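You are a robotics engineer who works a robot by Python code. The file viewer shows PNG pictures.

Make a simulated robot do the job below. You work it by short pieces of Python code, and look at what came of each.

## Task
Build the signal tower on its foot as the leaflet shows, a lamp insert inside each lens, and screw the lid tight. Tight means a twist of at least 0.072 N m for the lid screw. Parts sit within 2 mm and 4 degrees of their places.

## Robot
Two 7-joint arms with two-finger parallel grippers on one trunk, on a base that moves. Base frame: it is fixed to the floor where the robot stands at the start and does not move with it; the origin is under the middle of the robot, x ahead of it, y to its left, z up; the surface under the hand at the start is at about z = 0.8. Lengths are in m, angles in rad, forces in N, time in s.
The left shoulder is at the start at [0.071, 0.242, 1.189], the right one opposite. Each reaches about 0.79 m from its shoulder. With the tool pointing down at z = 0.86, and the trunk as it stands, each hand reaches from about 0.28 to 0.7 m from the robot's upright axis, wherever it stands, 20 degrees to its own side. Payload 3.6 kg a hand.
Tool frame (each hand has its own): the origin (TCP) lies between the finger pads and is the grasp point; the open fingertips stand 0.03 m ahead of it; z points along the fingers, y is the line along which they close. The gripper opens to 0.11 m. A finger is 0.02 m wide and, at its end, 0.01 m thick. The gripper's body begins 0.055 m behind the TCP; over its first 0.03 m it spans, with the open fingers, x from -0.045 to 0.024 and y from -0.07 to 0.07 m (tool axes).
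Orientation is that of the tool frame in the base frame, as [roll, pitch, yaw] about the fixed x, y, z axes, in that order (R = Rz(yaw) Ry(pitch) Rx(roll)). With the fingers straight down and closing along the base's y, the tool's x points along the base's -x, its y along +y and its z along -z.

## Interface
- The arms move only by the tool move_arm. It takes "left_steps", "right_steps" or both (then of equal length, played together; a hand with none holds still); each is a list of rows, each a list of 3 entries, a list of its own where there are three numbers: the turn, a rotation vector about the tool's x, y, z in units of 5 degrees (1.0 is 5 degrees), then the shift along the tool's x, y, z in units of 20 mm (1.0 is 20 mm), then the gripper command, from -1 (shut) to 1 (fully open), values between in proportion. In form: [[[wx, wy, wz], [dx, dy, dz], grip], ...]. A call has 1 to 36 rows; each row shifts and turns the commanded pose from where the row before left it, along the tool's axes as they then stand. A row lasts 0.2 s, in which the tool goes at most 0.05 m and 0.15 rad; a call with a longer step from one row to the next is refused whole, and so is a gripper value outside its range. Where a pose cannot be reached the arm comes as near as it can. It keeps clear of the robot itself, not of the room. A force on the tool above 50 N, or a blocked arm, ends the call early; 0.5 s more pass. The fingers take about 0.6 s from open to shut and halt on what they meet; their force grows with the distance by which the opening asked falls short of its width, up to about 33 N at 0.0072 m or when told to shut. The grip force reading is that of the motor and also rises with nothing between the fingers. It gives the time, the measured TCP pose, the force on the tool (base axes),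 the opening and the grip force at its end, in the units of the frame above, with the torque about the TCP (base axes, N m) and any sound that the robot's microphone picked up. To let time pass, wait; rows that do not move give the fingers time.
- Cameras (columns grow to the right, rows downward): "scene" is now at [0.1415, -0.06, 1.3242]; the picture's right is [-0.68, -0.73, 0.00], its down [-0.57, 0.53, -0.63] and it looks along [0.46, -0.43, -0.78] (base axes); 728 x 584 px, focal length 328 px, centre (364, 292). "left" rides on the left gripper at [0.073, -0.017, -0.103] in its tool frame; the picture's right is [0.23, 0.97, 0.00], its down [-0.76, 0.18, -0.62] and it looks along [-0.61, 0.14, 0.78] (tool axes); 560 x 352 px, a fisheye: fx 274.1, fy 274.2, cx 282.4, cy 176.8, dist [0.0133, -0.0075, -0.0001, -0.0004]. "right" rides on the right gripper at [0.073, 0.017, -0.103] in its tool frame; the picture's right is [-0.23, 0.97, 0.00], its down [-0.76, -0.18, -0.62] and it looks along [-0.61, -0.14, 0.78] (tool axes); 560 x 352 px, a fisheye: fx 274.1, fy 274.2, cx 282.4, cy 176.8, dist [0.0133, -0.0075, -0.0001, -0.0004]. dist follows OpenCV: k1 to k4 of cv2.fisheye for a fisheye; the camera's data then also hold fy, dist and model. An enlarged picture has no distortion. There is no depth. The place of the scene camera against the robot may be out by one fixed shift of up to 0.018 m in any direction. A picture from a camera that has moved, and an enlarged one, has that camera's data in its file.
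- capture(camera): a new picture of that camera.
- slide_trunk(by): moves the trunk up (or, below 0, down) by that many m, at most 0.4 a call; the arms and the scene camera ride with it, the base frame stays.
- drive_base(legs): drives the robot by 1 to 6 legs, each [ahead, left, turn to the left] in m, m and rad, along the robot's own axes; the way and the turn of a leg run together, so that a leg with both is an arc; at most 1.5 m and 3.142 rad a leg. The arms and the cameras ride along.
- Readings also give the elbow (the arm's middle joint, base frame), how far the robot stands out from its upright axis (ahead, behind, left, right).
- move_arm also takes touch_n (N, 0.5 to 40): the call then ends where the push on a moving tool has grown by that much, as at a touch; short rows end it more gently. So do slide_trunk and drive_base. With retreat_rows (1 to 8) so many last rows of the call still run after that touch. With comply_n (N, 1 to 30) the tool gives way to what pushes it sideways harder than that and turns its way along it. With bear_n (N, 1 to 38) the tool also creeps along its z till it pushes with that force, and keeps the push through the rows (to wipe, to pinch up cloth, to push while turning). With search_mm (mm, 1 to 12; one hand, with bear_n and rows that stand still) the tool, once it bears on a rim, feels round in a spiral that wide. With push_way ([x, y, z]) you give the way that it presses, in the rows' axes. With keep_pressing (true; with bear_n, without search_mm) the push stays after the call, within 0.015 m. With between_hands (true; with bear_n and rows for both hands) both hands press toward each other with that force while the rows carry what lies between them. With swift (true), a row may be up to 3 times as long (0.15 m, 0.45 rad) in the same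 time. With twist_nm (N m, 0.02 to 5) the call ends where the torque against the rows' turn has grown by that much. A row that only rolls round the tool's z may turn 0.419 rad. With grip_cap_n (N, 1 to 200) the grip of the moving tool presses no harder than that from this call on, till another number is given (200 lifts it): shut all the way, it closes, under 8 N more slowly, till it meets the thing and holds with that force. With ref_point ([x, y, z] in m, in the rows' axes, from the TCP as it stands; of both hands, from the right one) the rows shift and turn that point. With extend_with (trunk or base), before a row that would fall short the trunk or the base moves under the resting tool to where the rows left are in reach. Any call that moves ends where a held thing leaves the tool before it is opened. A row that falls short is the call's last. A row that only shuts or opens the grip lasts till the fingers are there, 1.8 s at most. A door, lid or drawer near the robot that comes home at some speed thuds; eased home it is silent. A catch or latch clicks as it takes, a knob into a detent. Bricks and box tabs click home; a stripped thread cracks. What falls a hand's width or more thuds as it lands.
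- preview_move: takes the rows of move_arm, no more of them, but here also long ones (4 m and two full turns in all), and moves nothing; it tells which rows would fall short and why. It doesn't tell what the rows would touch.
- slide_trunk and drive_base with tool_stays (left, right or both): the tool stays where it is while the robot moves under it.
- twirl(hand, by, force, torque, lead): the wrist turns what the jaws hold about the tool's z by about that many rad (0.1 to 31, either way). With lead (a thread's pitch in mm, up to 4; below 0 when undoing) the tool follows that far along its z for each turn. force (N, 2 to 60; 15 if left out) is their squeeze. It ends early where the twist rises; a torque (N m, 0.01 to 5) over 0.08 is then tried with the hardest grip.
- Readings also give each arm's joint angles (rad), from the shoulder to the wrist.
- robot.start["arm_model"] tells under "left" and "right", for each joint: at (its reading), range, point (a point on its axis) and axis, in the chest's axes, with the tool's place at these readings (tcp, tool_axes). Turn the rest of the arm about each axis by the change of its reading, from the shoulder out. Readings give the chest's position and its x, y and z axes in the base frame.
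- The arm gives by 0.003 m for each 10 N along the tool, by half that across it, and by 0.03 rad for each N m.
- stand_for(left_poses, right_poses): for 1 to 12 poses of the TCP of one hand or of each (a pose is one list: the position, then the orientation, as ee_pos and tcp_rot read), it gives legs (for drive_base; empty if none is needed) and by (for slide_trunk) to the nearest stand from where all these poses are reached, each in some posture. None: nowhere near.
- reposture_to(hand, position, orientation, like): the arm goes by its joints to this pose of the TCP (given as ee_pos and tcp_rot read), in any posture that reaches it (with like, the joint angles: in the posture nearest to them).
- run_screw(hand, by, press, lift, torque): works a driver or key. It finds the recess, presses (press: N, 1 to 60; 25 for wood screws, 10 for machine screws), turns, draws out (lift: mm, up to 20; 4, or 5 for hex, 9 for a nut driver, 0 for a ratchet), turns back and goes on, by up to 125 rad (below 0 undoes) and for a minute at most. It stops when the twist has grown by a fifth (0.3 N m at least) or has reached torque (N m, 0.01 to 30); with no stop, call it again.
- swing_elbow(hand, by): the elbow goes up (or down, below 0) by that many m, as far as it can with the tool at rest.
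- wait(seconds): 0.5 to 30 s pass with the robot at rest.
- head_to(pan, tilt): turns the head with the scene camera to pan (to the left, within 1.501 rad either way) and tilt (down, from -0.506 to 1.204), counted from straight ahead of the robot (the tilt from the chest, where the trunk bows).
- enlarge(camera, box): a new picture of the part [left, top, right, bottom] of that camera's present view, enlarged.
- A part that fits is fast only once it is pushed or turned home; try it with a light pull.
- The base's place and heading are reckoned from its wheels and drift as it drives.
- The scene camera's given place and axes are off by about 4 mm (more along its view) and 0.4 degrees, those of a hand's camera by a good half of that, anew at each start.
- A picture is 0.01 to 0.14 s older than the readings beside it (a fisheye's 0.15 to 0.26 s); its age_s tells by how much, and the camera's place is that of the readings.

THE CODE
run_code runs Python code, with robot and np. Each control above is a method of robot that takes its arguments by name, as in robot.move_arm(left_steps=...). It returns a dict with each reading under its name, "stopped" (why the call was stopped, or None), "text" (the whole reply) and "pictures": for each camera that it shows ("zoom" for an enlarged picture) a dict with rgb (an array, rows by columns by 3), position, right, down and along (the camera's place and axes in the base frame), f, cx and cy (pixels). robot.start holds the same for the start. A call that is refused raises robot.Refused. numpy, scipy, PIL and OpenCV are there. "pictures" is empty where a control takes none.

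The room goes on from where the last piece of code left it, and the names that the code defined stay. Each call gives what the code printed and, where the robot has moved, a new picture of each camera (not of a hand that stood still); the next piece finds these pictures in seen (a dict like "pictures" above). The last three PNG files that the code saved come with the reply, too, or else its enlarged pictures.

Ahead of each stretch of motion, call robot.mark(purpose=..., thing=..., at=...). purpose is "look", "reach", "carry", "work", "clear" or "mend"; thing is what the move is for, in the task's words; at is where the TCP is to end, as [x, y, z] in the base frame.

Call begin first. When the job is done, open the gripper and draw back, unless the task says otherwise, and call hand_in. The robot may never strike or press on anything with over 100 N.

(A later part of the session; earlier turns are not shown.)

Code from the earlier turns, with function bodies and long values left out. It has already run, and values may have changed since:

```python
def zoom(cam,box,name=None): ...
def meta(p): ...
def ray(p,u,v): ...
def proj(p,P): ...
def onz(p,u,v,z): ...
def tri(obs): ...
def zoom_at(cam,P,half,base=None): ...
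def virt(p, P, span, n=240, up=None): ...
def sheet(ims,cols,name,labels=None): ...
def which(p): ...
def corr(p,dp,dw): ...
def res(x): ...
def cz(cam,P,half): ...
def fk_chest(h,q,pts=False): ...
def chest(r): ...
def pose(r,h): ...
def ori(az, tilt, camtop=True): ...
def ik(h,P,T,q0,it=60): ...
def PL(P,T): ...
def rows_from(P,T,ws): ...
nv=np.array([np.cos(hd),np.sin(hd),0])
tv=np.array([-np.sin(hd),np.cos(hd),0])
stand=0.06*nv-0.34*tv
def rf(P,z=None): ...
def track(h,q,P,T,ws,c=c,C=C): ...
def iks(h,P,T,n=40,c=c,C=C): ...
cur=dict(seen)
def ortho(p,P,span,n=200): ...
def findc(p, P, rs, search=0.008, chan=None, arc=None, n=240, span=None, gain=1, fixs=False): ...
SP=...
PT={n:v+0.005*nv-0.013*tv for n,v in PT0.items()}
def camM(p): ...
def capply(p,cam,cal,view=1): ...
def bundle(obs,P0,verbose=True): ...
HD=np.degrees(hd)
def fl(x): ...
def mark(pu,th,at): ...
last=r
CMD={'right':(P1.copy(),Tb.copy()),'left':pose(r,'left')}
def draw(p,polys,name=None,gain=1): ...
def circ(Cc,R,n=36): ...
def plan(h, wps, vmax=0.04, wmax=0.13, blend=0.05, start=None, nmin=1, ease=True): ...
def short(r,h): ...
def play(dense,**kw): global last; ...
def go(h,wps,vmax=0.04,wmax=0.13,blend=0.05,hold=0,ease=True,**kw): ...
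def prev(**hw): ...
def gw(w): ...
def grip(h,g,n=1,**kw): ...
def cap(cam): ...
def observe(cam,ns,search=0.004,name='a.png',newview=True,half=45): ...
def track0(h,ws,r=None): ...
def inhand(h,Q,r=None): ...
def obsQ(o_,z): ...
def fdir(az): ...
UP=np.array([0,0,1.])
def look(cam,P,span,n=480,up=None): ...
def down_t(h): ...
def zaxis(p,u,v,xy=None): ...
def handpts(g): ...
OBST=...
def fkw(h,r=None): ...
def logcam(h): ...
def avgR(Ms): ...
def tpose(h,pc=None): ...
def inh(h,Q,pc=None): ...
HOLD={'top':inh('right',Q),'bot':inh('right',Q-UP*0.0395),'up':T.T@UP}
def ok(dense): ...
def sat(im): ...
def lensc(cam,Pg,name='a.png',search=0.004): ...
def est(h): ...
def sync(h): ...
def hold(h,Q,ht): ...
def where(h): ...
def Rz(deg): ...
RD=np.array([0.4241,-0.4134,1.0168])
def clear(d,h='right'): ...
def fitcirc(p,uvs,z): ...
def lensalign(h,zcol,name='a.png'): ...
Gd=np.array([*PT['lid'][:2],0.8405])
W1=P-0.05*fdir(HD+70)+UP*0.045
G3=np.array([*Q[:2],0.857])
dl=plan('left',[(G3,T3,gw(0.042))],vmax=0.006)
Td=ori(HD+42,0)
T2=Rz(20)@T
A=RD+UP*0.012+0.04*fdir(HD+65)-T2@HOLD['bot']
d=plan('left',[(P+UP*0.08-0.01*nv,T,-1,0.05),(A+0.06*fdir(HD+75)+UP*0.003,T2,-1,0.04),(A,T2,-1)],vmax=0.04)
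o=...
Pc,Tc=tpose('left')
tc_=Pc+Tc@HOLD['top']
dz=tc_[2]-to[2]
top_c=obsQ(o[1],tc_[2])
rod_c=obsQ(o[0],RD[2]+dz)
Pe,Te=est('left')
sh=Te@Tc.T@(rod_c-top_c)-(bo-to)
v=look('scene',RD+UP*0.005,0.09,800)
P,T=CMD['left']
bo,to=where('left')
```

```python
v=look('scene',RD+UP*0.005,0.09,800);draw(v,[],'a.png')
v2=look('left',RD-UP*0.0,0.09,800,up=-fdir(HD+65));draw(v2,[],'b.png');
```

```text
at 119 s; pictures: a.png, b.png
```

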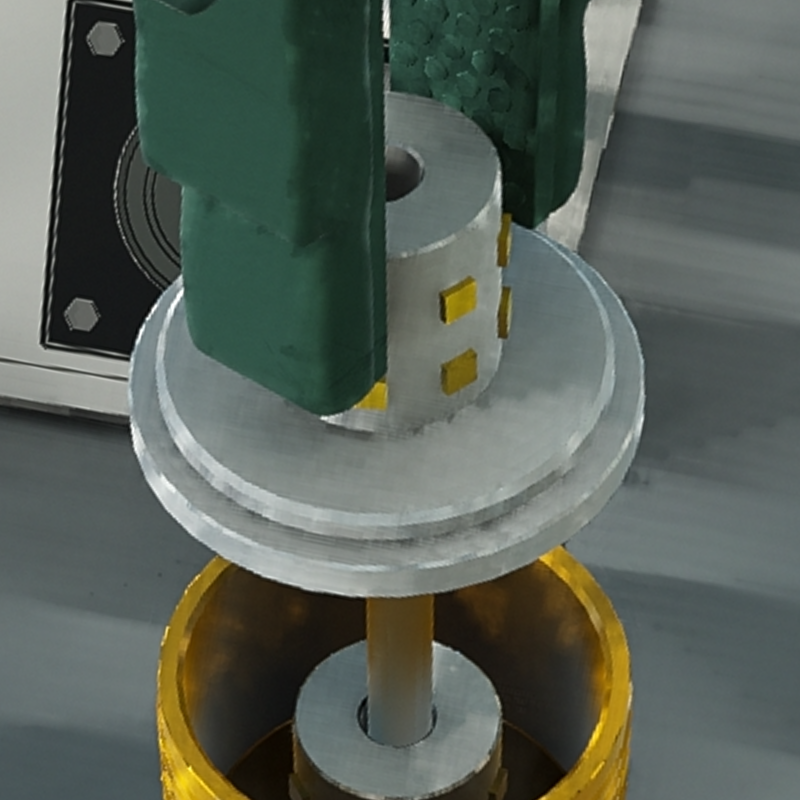

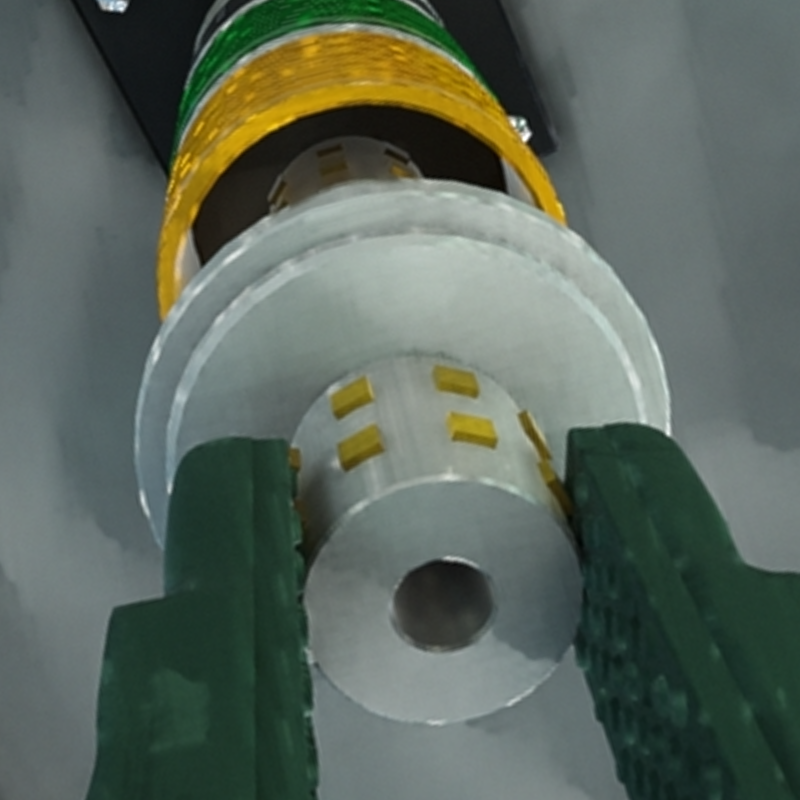

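```python
sync('left');P,T=CMD['left'];P2=P+0.0016*v['right']
r=play({'left':[(P+0.0008*v['right']+UP*0.001,T,-1),(P2+UP*0.001,T,-1)]+[(P2-UP*z,T,-1) for z in(0,0.002,0.004,0.007,0.011,0.016,0.021,0.026,0.031,0.036)]},touch_n=4)
bo,to=where('left')
v=look('scene',bo+UP*0.005,0.09,800);draw(v,[],'a.png');
```

```text
left t 121.8 stop None pos [ 0.4242 -0.4132  1.0318] err mm [-1.7  0.2 -0.6] mrad [1. 2. 1.] F [-3.3, -2.9, 1.0] Tq [-0.04, 0.09, 0.04] w 0.0251 gf 23.0 q [1.936, 0.382, -1.747, 1.759, -1.909, 1.73, -1.197]
    ["left joints allow a turn about the tool's z of: [1.745, -4.712]"]
bottom [ 0.4237 -0.4138  0.9822] top [ 0.4237 -0.4135  1.0209] up [0.0011 0.0074 1.    ]
at 122 s; pictures: scene, left, a.png
```

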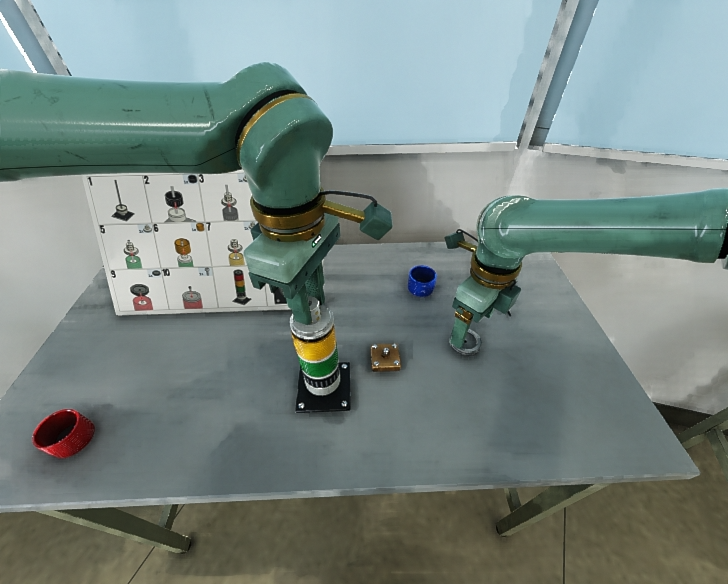

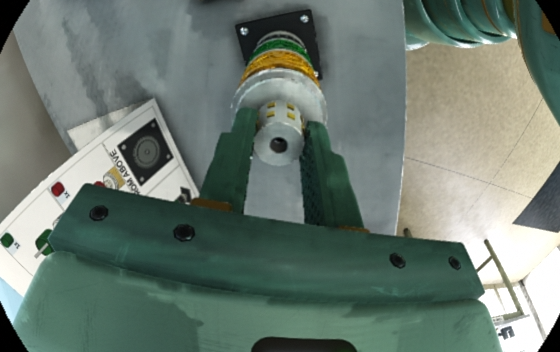

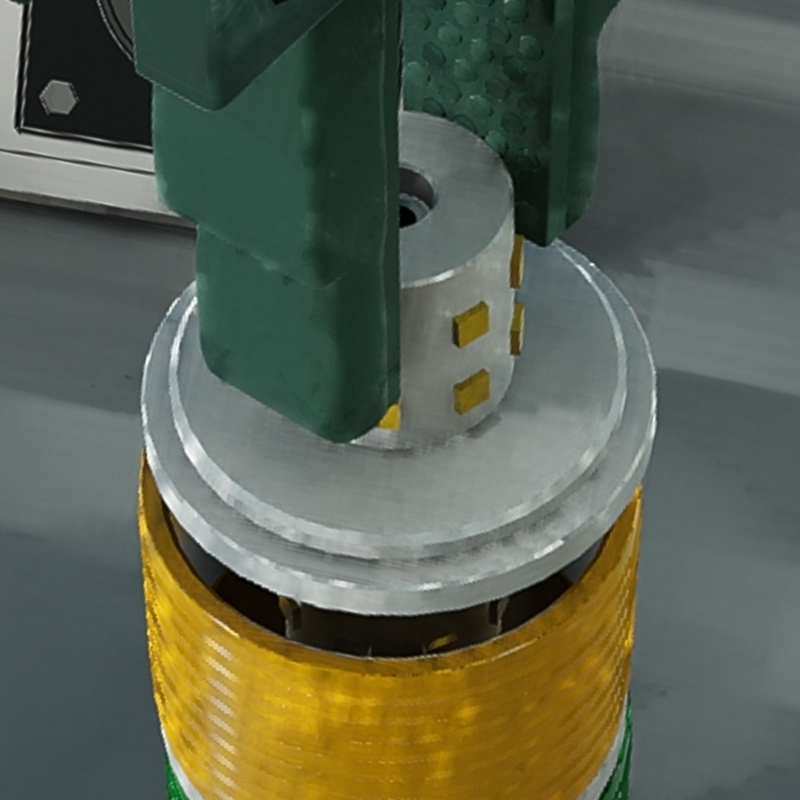

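```python
P,T=CMD['left'];P2=P+[-0.0006,-0.0002,0]
r=play({'left':[(P2-UP*z,T,-1) for z in(0.003,0.006,0.008,0.010,0.012,0.014,0.016,0.018,0.02)]},touch_n=11)
bo,to=where('left')
v=look('scene',bo-UP*0.02,0.12,800);draw(v,[],'a.png');
```

```text
left t 124.1 stop stopped in row 9 (left hand): the force on the tool changed by as much as was asked; the commanded pose now lies on the row's line, as far along as the tool got pos [ 0.4261 -0.414   1.0208] err mm [ 0.8 -0.4  8.4] mrad [ 1.  0. -1.] F [-0.7, 0.9, 3.2] Tq [-0.02, 0.02, -0.01] w 0.0251 gf 22.8 q [1.915, 0.379, -1.758, 1.761, -1.925, 1.709, -1.18]
    ["left joints allow a turn about the tool's z of: [1.745, -4.712]", "stopped in row 9 (left hand): the force on the tool changed by as much as was asked; the commanded pose now lies on the row's line, as far along as the tool got"]
bottom [ 0.4248 -0.4146  0.9705] top [ 0.4248 -0.4143  1.0092] up [-0.0006  0.0073  1.    ]
at 124 s; pictures: scene, left, a.png
```

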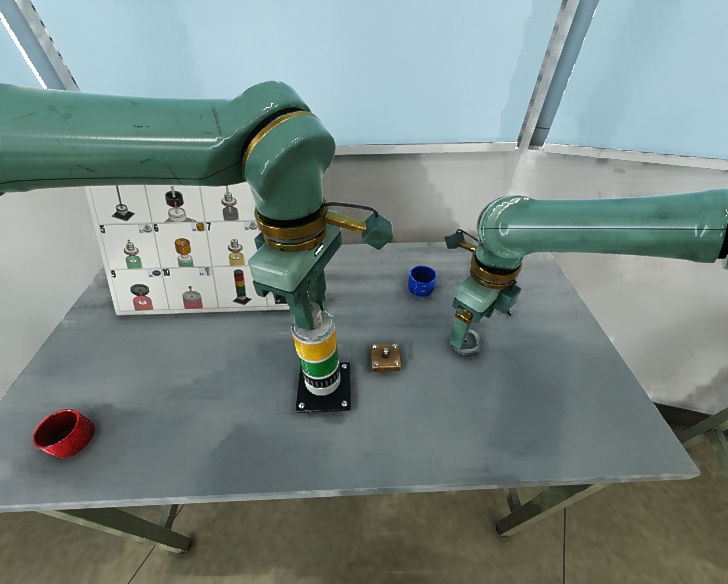

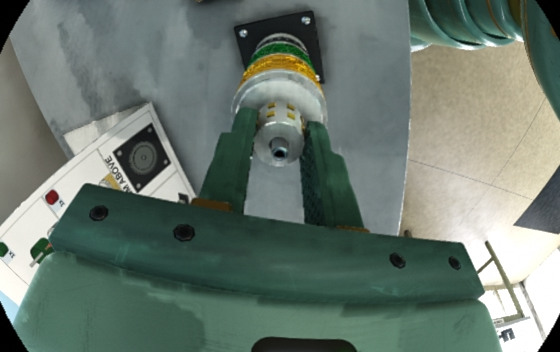

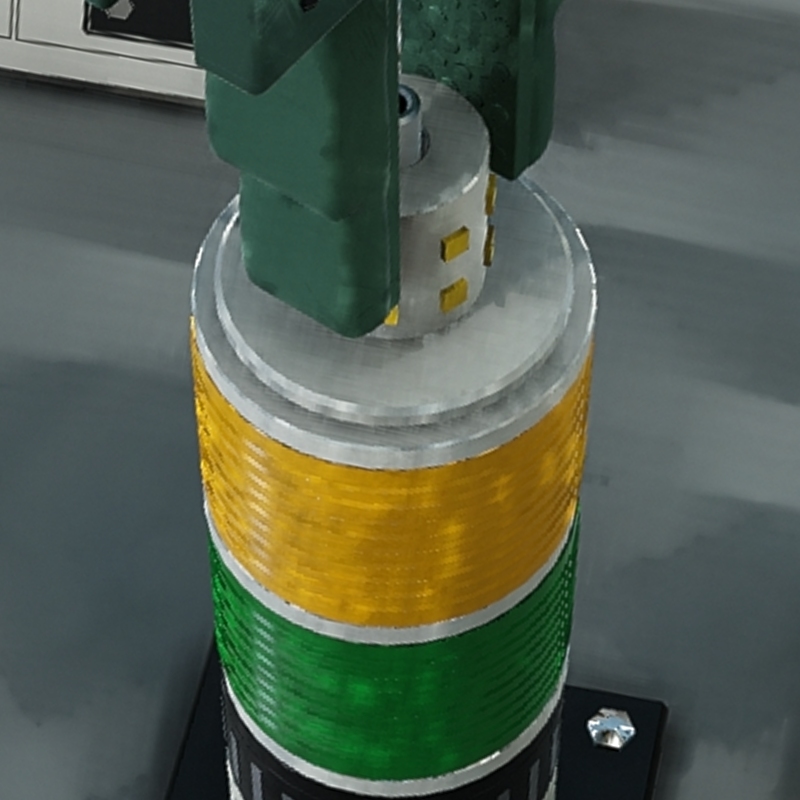

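```python
OBST['tower']=(PT['rod'][:2],0.029,0.982);OBST['col']=(PT['rod'][:2],0.013,1.008)
sync('left');P,T=CMD['left']
W1=P+0.04*fdir(HD+75)+UP*0.04
mark('clear','lamp insert',W1)
r=grip('left',gw(0.055))
T4=ori(HD+45,0,False);G4=np.array([*PT['red'][:2],0.852])
dl=plan('left',[(W1,T,gw(0.06),0.03),(G4+UP*0.12-0.03*tv,T4,gw(0.085),0.06),(G4+UP*0.04,T4,gw(0.085))],vmax=0.04)
if clear(dl[1:],'left')>0.004 and ok({'left':dl}):
    mark('reach','red lens',G4)
    r=play({'left':dl})
    Q=lensc('left',np.array([*PT['red'][:2],0.8465]))
```

```text
left t 124.6 stop None pos [ 0.4268 -0.4129  1.0196] err mm [ 1.2  1.3 -0.4] mrad [-0.  0. -0.] F [0.5, 0.3, 0.2] Tq [-0.02, 0.01, 0.02] w 0.055 gf 0.1 q [1.915, 0.382, -1.758, 1.765, -1.925, 1.709, -1.178]
    ['left_mean force: [0.03, -0.12, 0.96]', 'right_mean force: [0.29, 0.16, 0.27]', "left joints allow a turn about the tool's z of: [1.745, -4.712]"]
clear mm {'col': 19, 'red': 22, 'rod': 26, 'tower': 34, 'table': 56, 'leaf4': 168}
left t 128.0 stop None pos [ 0.4601 -0.0214  0.8929] err mm [-0.1  2.6  0.9] mrad [ 1.  1. -4.] F [0.4, -0.6, -0.7] Tq [-0.01, -0.03, 0.02] w 0.0835 gf 0.2 q [1.878, 1.442, -2.108, 1.927, -2.1, 1.438, -2.272]
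    ["left joints allow a turn about the tool's z of: [0.698, -5.236]"]
lens [ 0.4596 -0.024   0.8465] [ 0.4607 -0.023   0.8465]
at 128 s; pictures: scene, left, a.png
```

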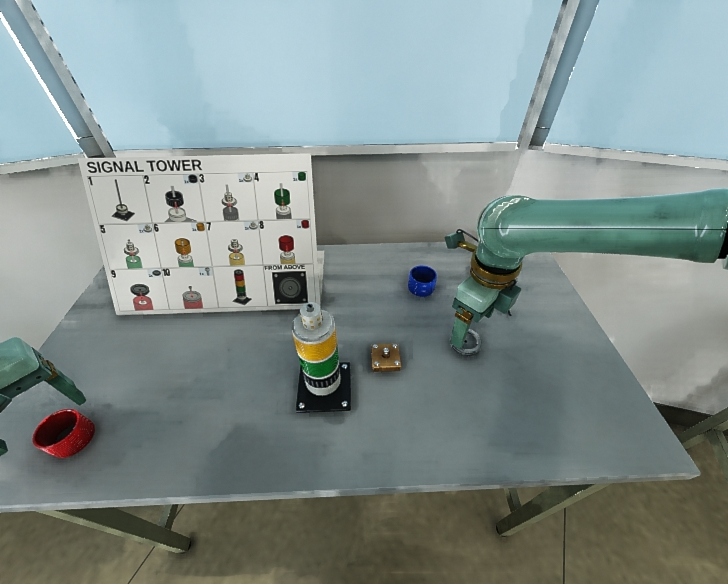

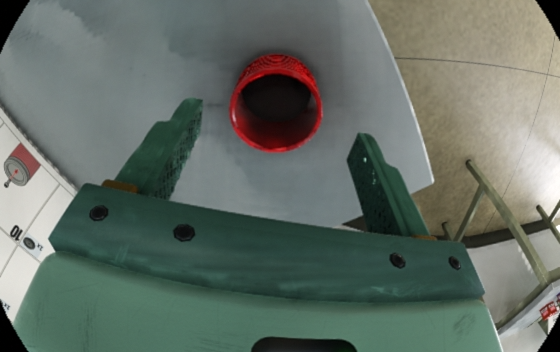

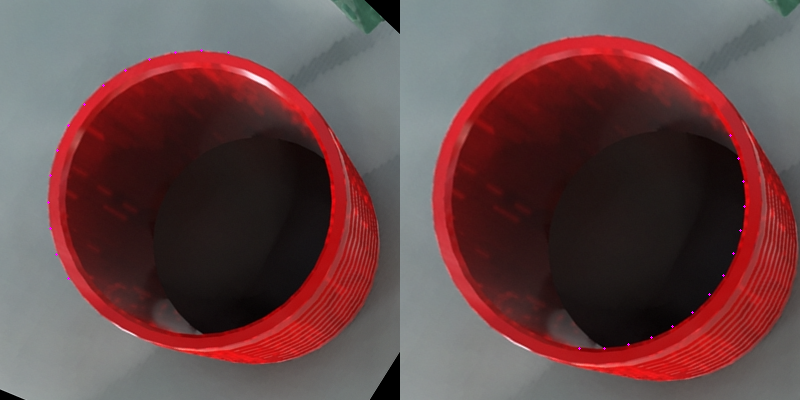

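```python
sync('left')
G4=np.array([*Q[:2],0.852])
r=go('left',[(G4,T4,gw(0.075))],vmax=0.014)
r=grip('left',-1,grip_cap_n=18)
Q=lensc('left',np.array([*Q[:2],0.8455]),'b.png')
if abs(last['left_grip_width']-0.057)<0.002:
    hold('left',Q,0.040);sync('left');P,T=CMD['left'];OBST.pop('red')
    T2=Rz(20)@T
    RL=np.array([0.4247,-0.4135,1.018])
    A=RL+UP*0.02-T2@HOLD['bot'];B=np.array([*RL[:2],0.989])-T2@HOLD['bot']
    d=plan('left',[(P+UP*0.09,T,-1,0.05),(A+UP*0.005+0.08*tv,T2,-1,0.04),(A,T2,-1,0.01),(B,T2,-1)],vmax=0.038)
    print(len(d),[np.round((p+t@HOLD['bot']-RD)*1000) for p,t,g in d[-8:]])
    if clear(d,'left')>0.008 and ok({'left':d}):
        mark('carry','red lens',B-UP*0.01)
        r=play({'left':d})
        bo,to=where('left')
        Q1,Q2,Q3=lensalign('left',1.0092)
        v2=look('scene',bo,0.09,800);draw(v2,[],'c.png')
```

```text
left t 129.2 stop None pos [ 0.46   -0.024   0.8532] err mm [-0.1 -0.5  1.2] mrad [1. 2. 8.] F [-0.1, -0.1, -0.5] Tq [0.0, -0.02, 0.03] w 0.0768 gf 0.0 q [1.768, 1.384, -2.129, 1.876, -2.082, 1.283, -2.182]
    ["left joints allow a turn about the tool's z of: [0.873, -5.236]"]
left t 130.6 stop None pos [ 0.4597 -0.024   0.853 ] err mm [-0.4 -0.5  1. ] mrad [-0.  3.  8.] F [-1.3, -0.2, 1.4] Tq [-0.05, -0.04, 0.01] w 0.057 gf 16.0 q [1.765, 1.382, -2.128, 1.874, -2.08, 1.283, -2.183]
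    ['left_mean force: [-0.01, -0.05, 0.2]', 'right_mean force: [0.13, -0.13, -0.12]', "left joints allow a turn about the tool's z of: [0.873, -5.236]"]
lens [ 0.4593 -0.0242  0.8455] [ 0.4599 -0.0237  0.8455]
{'top': array([-0.0014,  0.0006,  0.0069]), 'bot': array([-0.0015,  0.0005,  0.0469]), 'up': array([ 0.0027,  0.0016, -1.    ])}
17 [array([ 26., 165., -15.]), array([ 24., 131.,   1.]), array([22., 97., 16.]), array([17., 61., 23.]), array([ 8., 25., 23.]), array([ 1., -0., 10.]), array([  1.,  -0., -15.]), array([  1.,  -0., -28.])]
clear mm {'col': 16, 'tower': 24, 'rod': 25, 'table': 30, 'leaf4': 172, 'leaf3': 174}
left t 134.4 stop None pos [ 0.4217 -0.4169  1.0339] err mm [-2.6 -2.  -2. ] mrad [ 2. -6. -2.] F [0.2, -0.2, 0.6] Tq [-0.01, -0.03, -0.01] w 0.057 gf 16.2 q [1.936, 0.368, -1.735, 1.761, -1.925, 1.751, -1.18]
    ["left joints allow a turn about the tool's z of: [1.745, -4.712]"]
bottom [ 0.4229 -0.4156  0.9875] top [ 0.4226 -0.4157  1.0275] up [-0.0065 -0.0027  1.    ]
col [ 0.4228 -0.4164  1.0095] 0.9860983572658812 bot [ 0.4231 -0.4155  0.9878] 0.9986191000439717 top [ 0.4225 -0.4163  1.0278] 0.9809936440676368 pred [ 0.4225 -0.4165  0.9878] [ 0.4222 -0.4166  1.0278]
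at 134 s; pictures: scene, left, b.png, a.png, c.png
```

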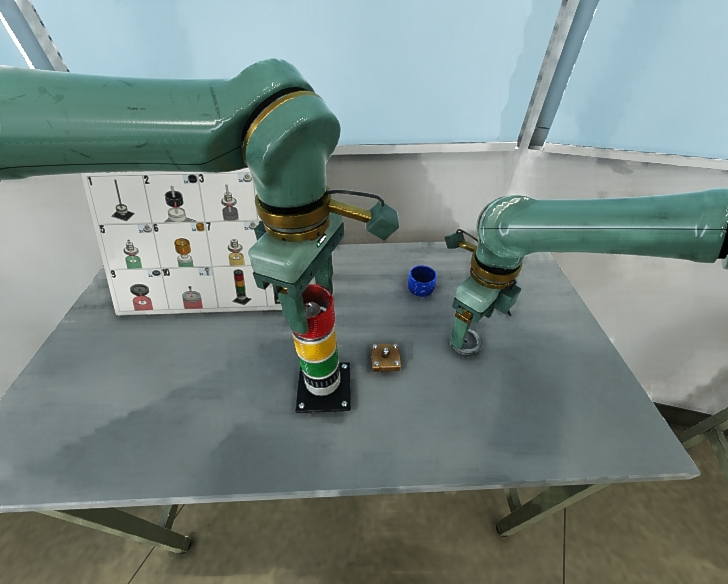

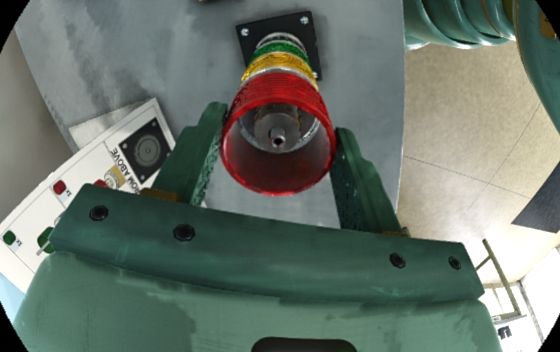

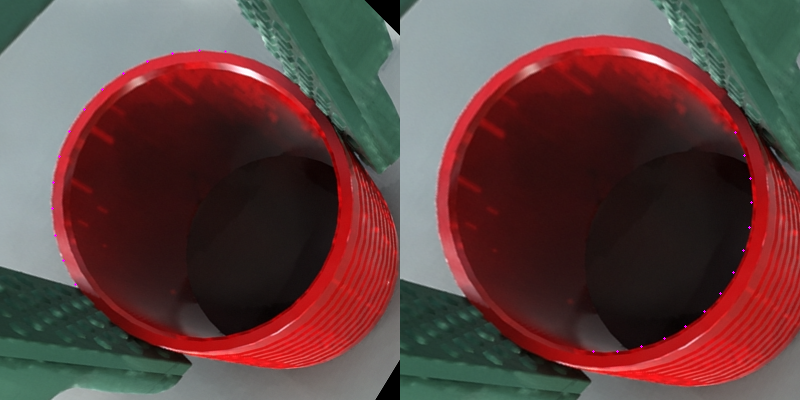

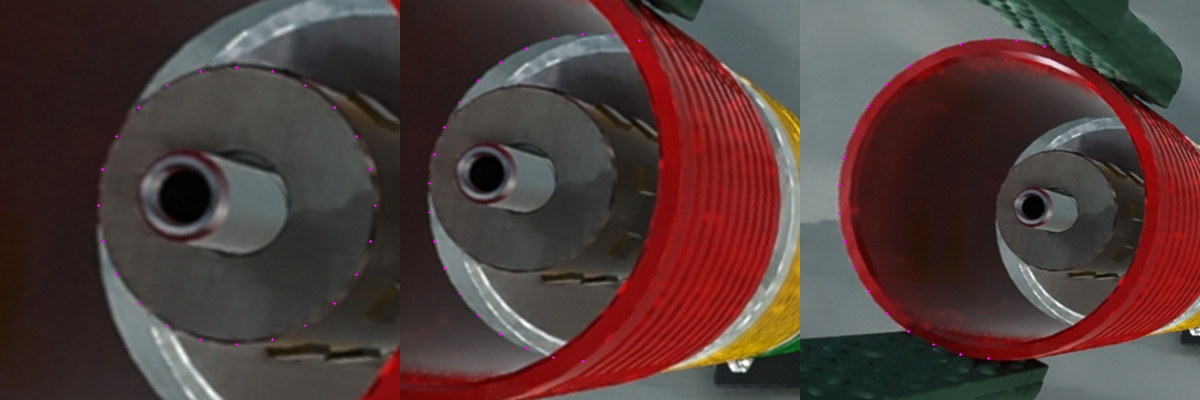

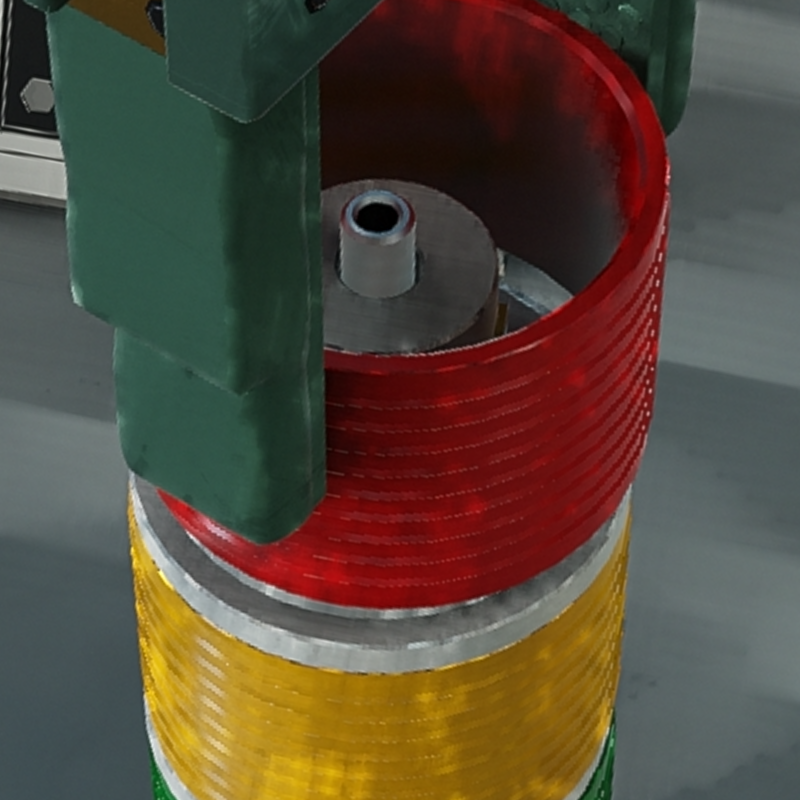

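```python
print(cur['left']['position'],seen['left']['position'],seen['left']['age_s'])
Q1,Q2,Q3=lensalign('left',1.0092)
o=observe('left',['rod','b1','b3'],0.004,'b.png')
v=look('left',bo+UP*0.01,0.09,900,up=-fdir(HD+78));draw(v,[],'c.png');
```

```text
[ 0.3875 -0.4851  1.1375] [ 0.3875 -0.4851  1.1375] 0.207
col [ 0.4227 -0.4164  1.0095] 0.9848787367517353 bot [ 0.4231 -0.4155  0.9878] 0.9985225435368283 top [ 0.4225 -0.4163  1.0278] 0.9809938824822952 pred [ 0.4225 -0.4165  0.9878] [ 0.4222 -0.4166  1.0278]
rod [ 0.4226 -0.4161  1.0168] [-1.6 -2.9  0. ] 0.988
b1 [ 0.3809 -0.4394  0.8134] [-0.1 -1.8  0. ] 1.024
Traceback (most recent call last):
  File "code61", line 4, in <module>
    o=observe('left',['rod','b1','b3'],0.004,'b.png')
  File "code18", line 7, in observe
    cap(cam);return _obs(cam,ns,search,name,newview,half)
                    ~~~~^^^^^^^^^^^^^^^^^^^^^^^^^^^^^^^^^
  File "code15", line 9, in observe
    R=max(a for a,_ in SP[n])+search;hf=int(max(half,1.25*b['f']*R/np.linalg.norm(PT[n]-b['position'])))
                       ~~^^^
KeyError: 'b3'
at 134 s; pictures: a.png
```

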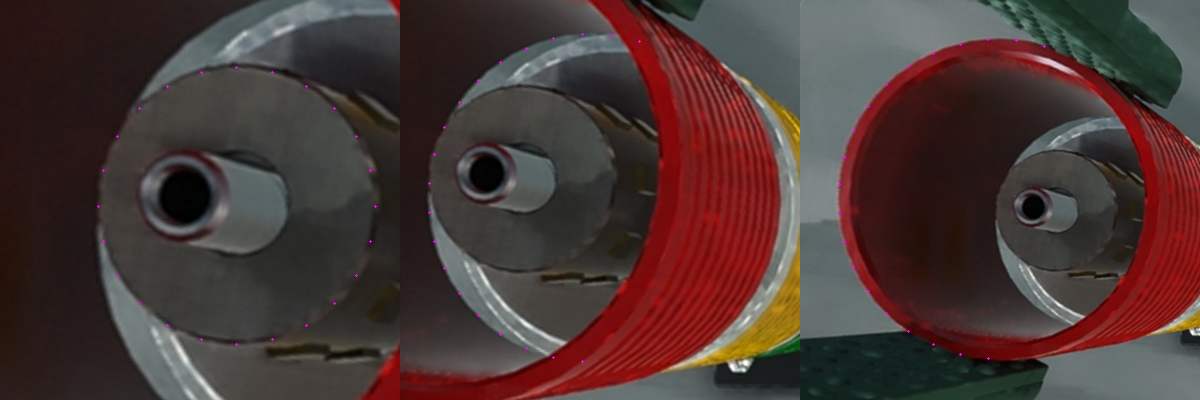

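```python
def settle():
    global last
    last=robot.wait(seconds=0.5);return last
settle();bo,to=where('left')
Q1,Q2,Q3=lensalign('left',1.0092)
v2=look('scene',bo,0.09,800);draw(v2,[],'c.png');
```

```text
bottom [ 0.4228 -0.4154  0.9878] top [ 0.4226 -0.4155  1.0278] up [-0.0062 -0.0026  1.    ]
col [ 0.4244 -0.4148  1.0094] 0.9954435874052221 bot [ 0.4232 -0.4153  0.988 ] 1.0020659324546848 top [ 0.4226 -0.416   1.028 ] 0.981094799564191 pred [ 0.4227 -0.4162  0.988 ] [ 0.4223 -0.4163  1.028 ]
at 135 s; pictures: scene, a.png, c.png
```

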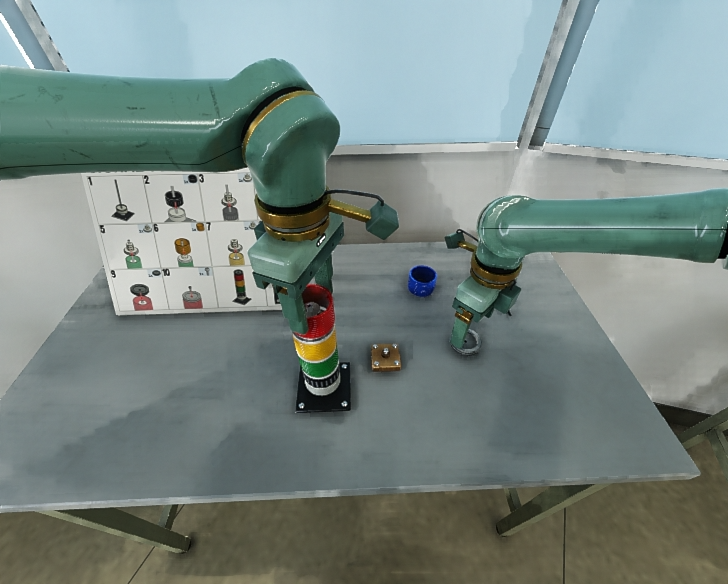

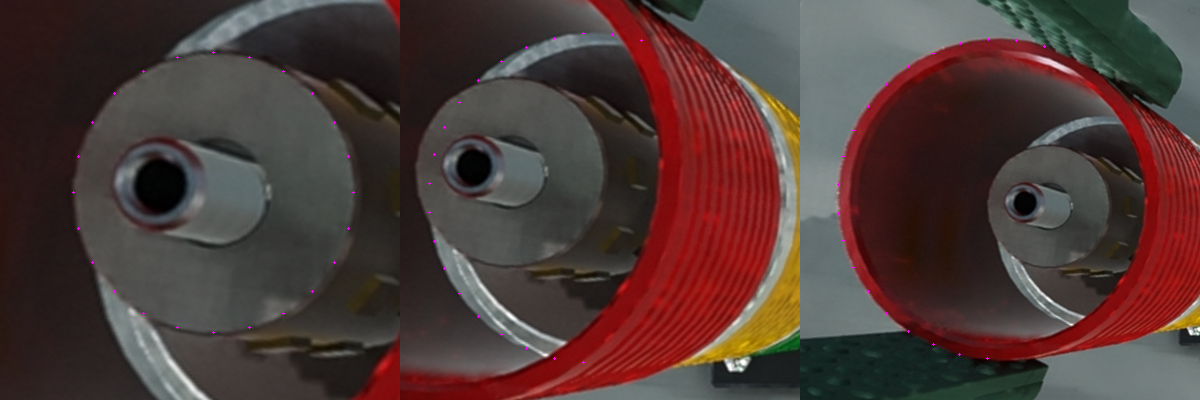

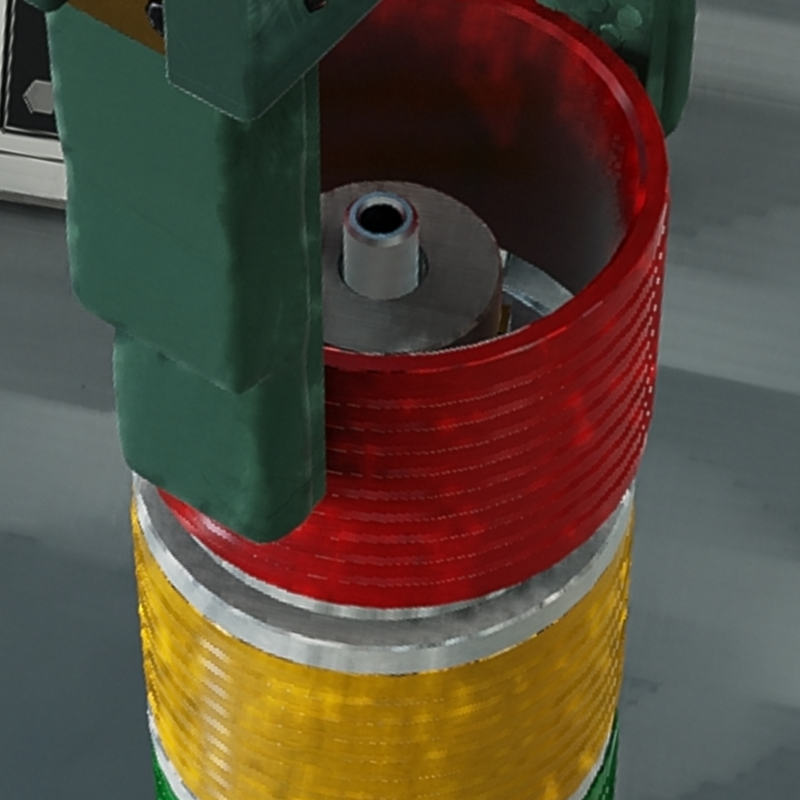

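```python
P,T=CMD['left']
P2=P+[0.0013,0.0008,0]
r=play({'left':[(P2-UP*z,T,-1) for z in(0,0.001,0.003,0.005,0.007,0.009,0.011,0.013,0.015,0.017)]},touch_n=9)
settle();bo,to=where('left')
Q1,Q2,Q3=lensalign('left',1.0092)
v2=look('scene',bo,0.1,800);draw(v2,[],'c.png');
```

```text
left t 137.3 stop stopped in row 9 (left hand): the force on the tool changed by as much as was asked; the commanded pose now lies on the row's line, as far along as the tool got pos [ 0.423  -0.4154  1.0252] err mm [-2.6 -1.3  6.3] mrad [ 2. -6. -2.] F [1.2, 0.4, 2.0] Tq [-0.02, 0.07, 0.01] w 0.057 gf 16.0 q [1.92, 0.372, -1.745, 1.761, -1.934, 1.733, -1.175]
    ["left joints allow a turn about the tool's z of: [1.745, -4.712]", "stopped in row 9 (left hand): the force on the tool changed by as much as was asked; the commanded pose now lies on the row's line, as far along as the tool got"]
bottom [ 0.4245 -0.4142  0.9782] top [ 0.4242 -0.4143  1.0182] up [-0.0063 -0.0022  1.    ]
col [ 0.4241 -0.4145  1.009 ] 0.9955647181380017 bot [ 0.4249 -0.4128  0.978 ] 1.0055157397263272 top [ 0.424  -0.4145  1.018 ] 0.981888454981545 pred [ 0.424  -0.4147  0.978 ] [ 0.4237 -0.4148  1.018 ]
at 138 s; pictures: scene, left, a.png, c.png
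```

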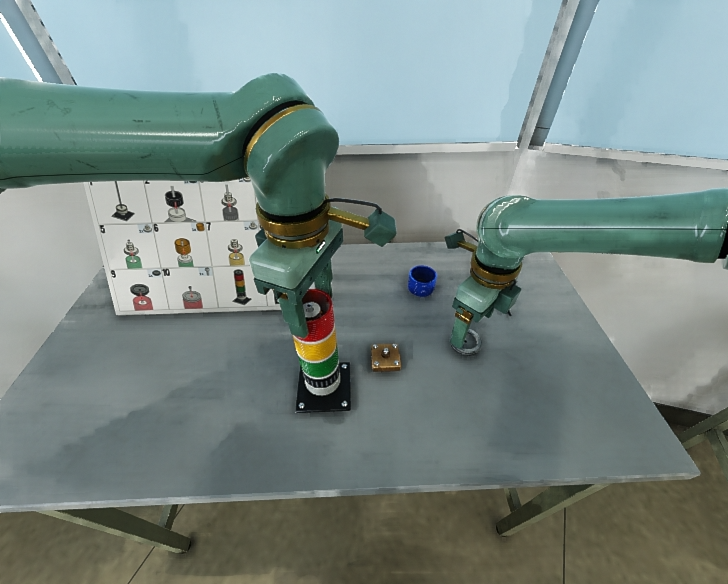

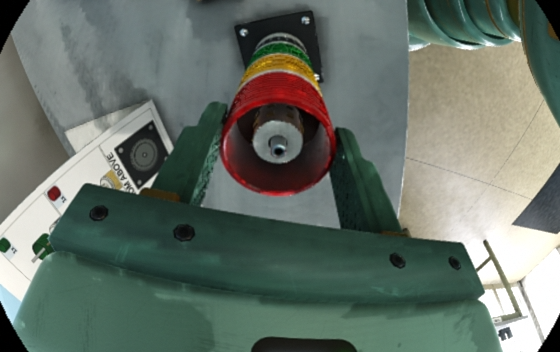

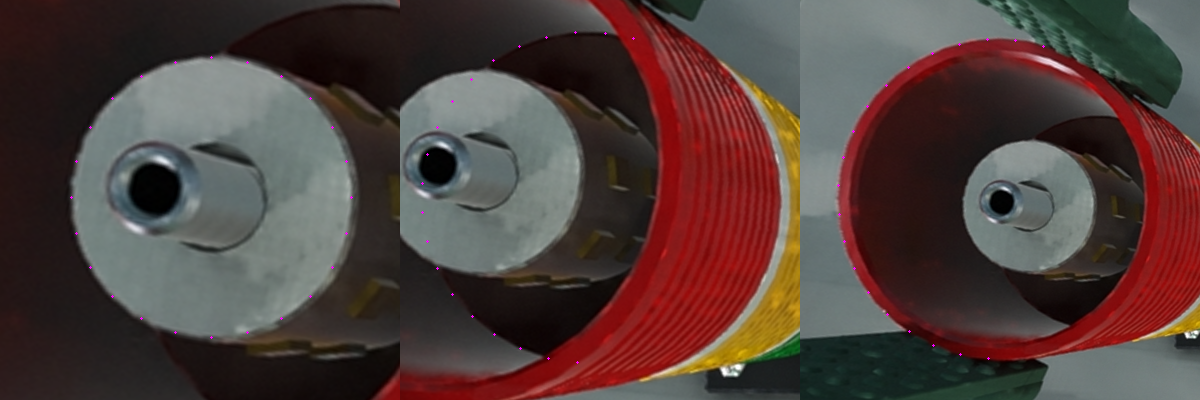

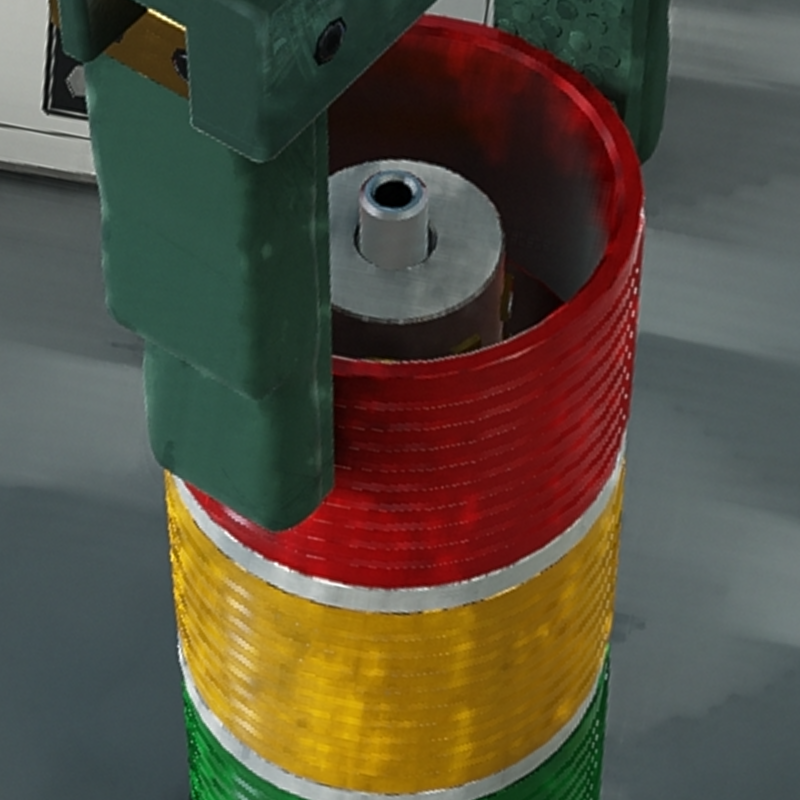

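```python
SP['lid']=[(0.0031,1)]
o=observe('right',['lid','screw','h1'],0.004,'a.png')
v1=look('right',PT['lid'],0.08,640);v2=look('scene',PT['lid'],0.08,640)
L=obsQ(o[0],0.8137)
sheet([draw(v1,[circ([*L[:2],z],0.0288) for z in(0.8095,0.8175)]),draw(v2,[circ([*PT['lid'][:2],z],0.0288) for z in(0.8095,0.8175)])],2,'b.png')
v1=look('right',PT['screw']-UP*0.004,0.03,600);v2=look('scene',PT['screw']-UP*0.004,0.03,600)
print(np.degrees(np.arcsin(-v1['along'][2])),np.degrees(np.arcsin(-v2['along'][2])))
sheet([v1['rgb'],v2['rgb']],2,'c.png')
```

```text
lid [ 0.4328 -0.688   0.8137] [4.3 0.2 0. ] 1.017
screw [ 0.4465 -0.5337  0.8366] [ 3.7 -1.4  0. ] 0.983
h1 [ 0.4253 -0.5454  0.8226] [ 4.5 -0.7  0. ] 1.008
45.36871634036937 56.0818602593043
at 138 s; pictures: a.png, b.png, c.png
```

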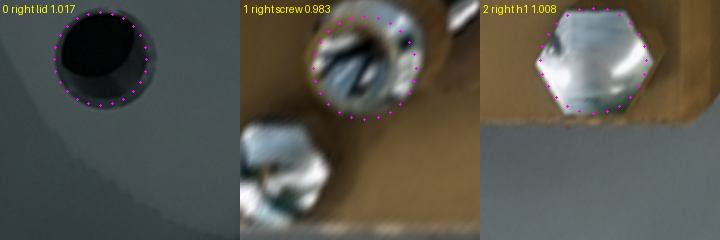

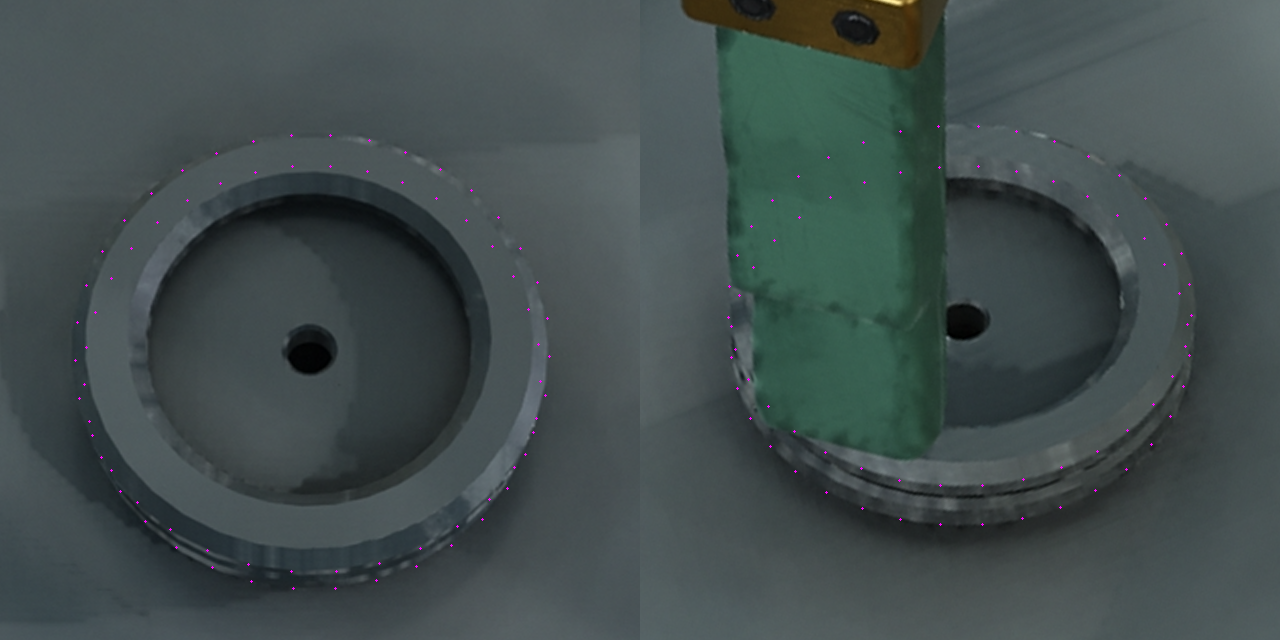

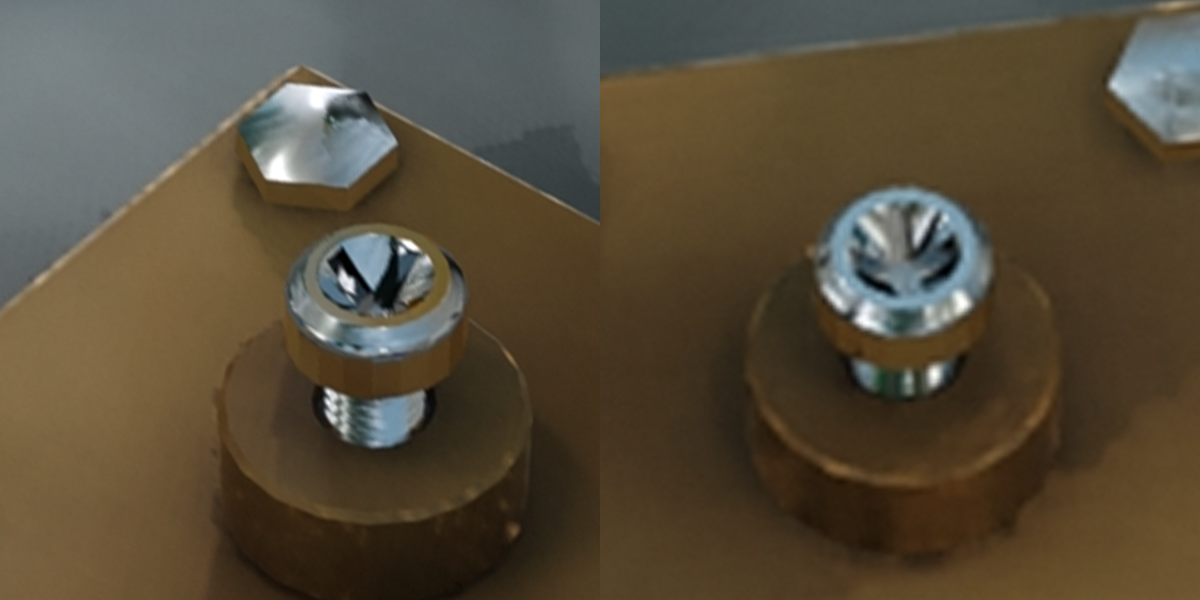

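```python
OBST['tower']=(PT['rod'][:2],0.029,1.018);OBST.pop('col')
sync('left');sync('right');P,T=CMD['left']
W1=P+0.02*fdir(HD+75)+UP*0.05
LW=stand+0.42*nv+0.34*tv+UP*1.17
mark('clear','red lens',LW)
r=grip('left',gw(0.082))
dl=plan('left',[(W1,T,gw(0.082),0.03),(LW,ori(HD+60,0,False),gw(0.07))],vmax=0.04)
Gd=np.array([0.4322,-0.688,0.8385])
d=plan('right',[(Gd,Td,gw(0.075))],vmax=0.008)
if clear(dl[1:],'left')>0.004 and ok({'left':dl}) and ok({'right':d}):
    mark('reach','lid',Gd)
    r=play({'left':dl,'right':d})
    PT['hb']=np.array([0.4322,-0.688,0.8124]);SP['hb']=[(0.0033,1)]
    o=observe('right',['hb'],0.004,'a.png')
    v2=look('scene',PT['lid']+UP*0.01,0.1,700);draw(v2,[],'b.png')
```

```text
left t 138.3 stop None pos [ 0.4234 -0.4138  1.0244] err mm [-0.3  1.9 -0.8] mrad [1. 1. 0.] F [0.0, 0.5, 0.1] Tq [-0.03, -0.01, 0.02] w 0.0817 gf 0.1 q [1.918, 0.375, -1.745, 1.765, -1.934, 1.733, -1.175]
    ['left_mean force: [-0.23, -0.2, 0.61]', 'right_mean force: [-0.24, -0.55, 0.44]', "left joints allow a turn about the tool's z of: [1.745, -4.712]"]
clear mm {'tower': 16, 'rod': 38, 'leaf4': 175, 'leaf4_1': 180, 'leaf3': 180, 'leaf2': 182}
left t 141.1 stop None pos [ 0.4633 -0.1257  1.1708] err mm [0.2 0.5 0.8] mrad [ 3. -2.  3.] F [-0.6, 0.0, 0.3] Tq [-0.03, -0.01, 0.0] w 0.0689 gf 0.0 q [2.477, 1.131, -1.957, 1.888, -1.965, 2.215, -2.147]
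    ["left joints allow a turn about the tool's z of: [0.873, -5.411]", "right joints allow a turn about the tool's z of: [5.76, -0.349]"]
right t 141.1 stop None pos [ 0.4315 -0.6884  0.8397] err mm [-0.7 -0.4  1.2] mrad [-0.  1. -0.] F [0.3, -0.1, 0.2] Tq [0.02, -0.03, -0.02] w 0.0751 gf 0.2 q [1.602, 0.576, -1.936, 1.431, 1.913, -1.346, -2.611]
    ["left joints allow a turn about the tool's z of: [0.873, -5.411]", "right joints allow a turn about the tool's z of: [5.76, -0.349]"]
hb [ 0.4316 -0.688   0.8124] [-0.6 -0.   0. ] 1.026
at 141 s; pictures: scene, right, left, a.png, b.png
```

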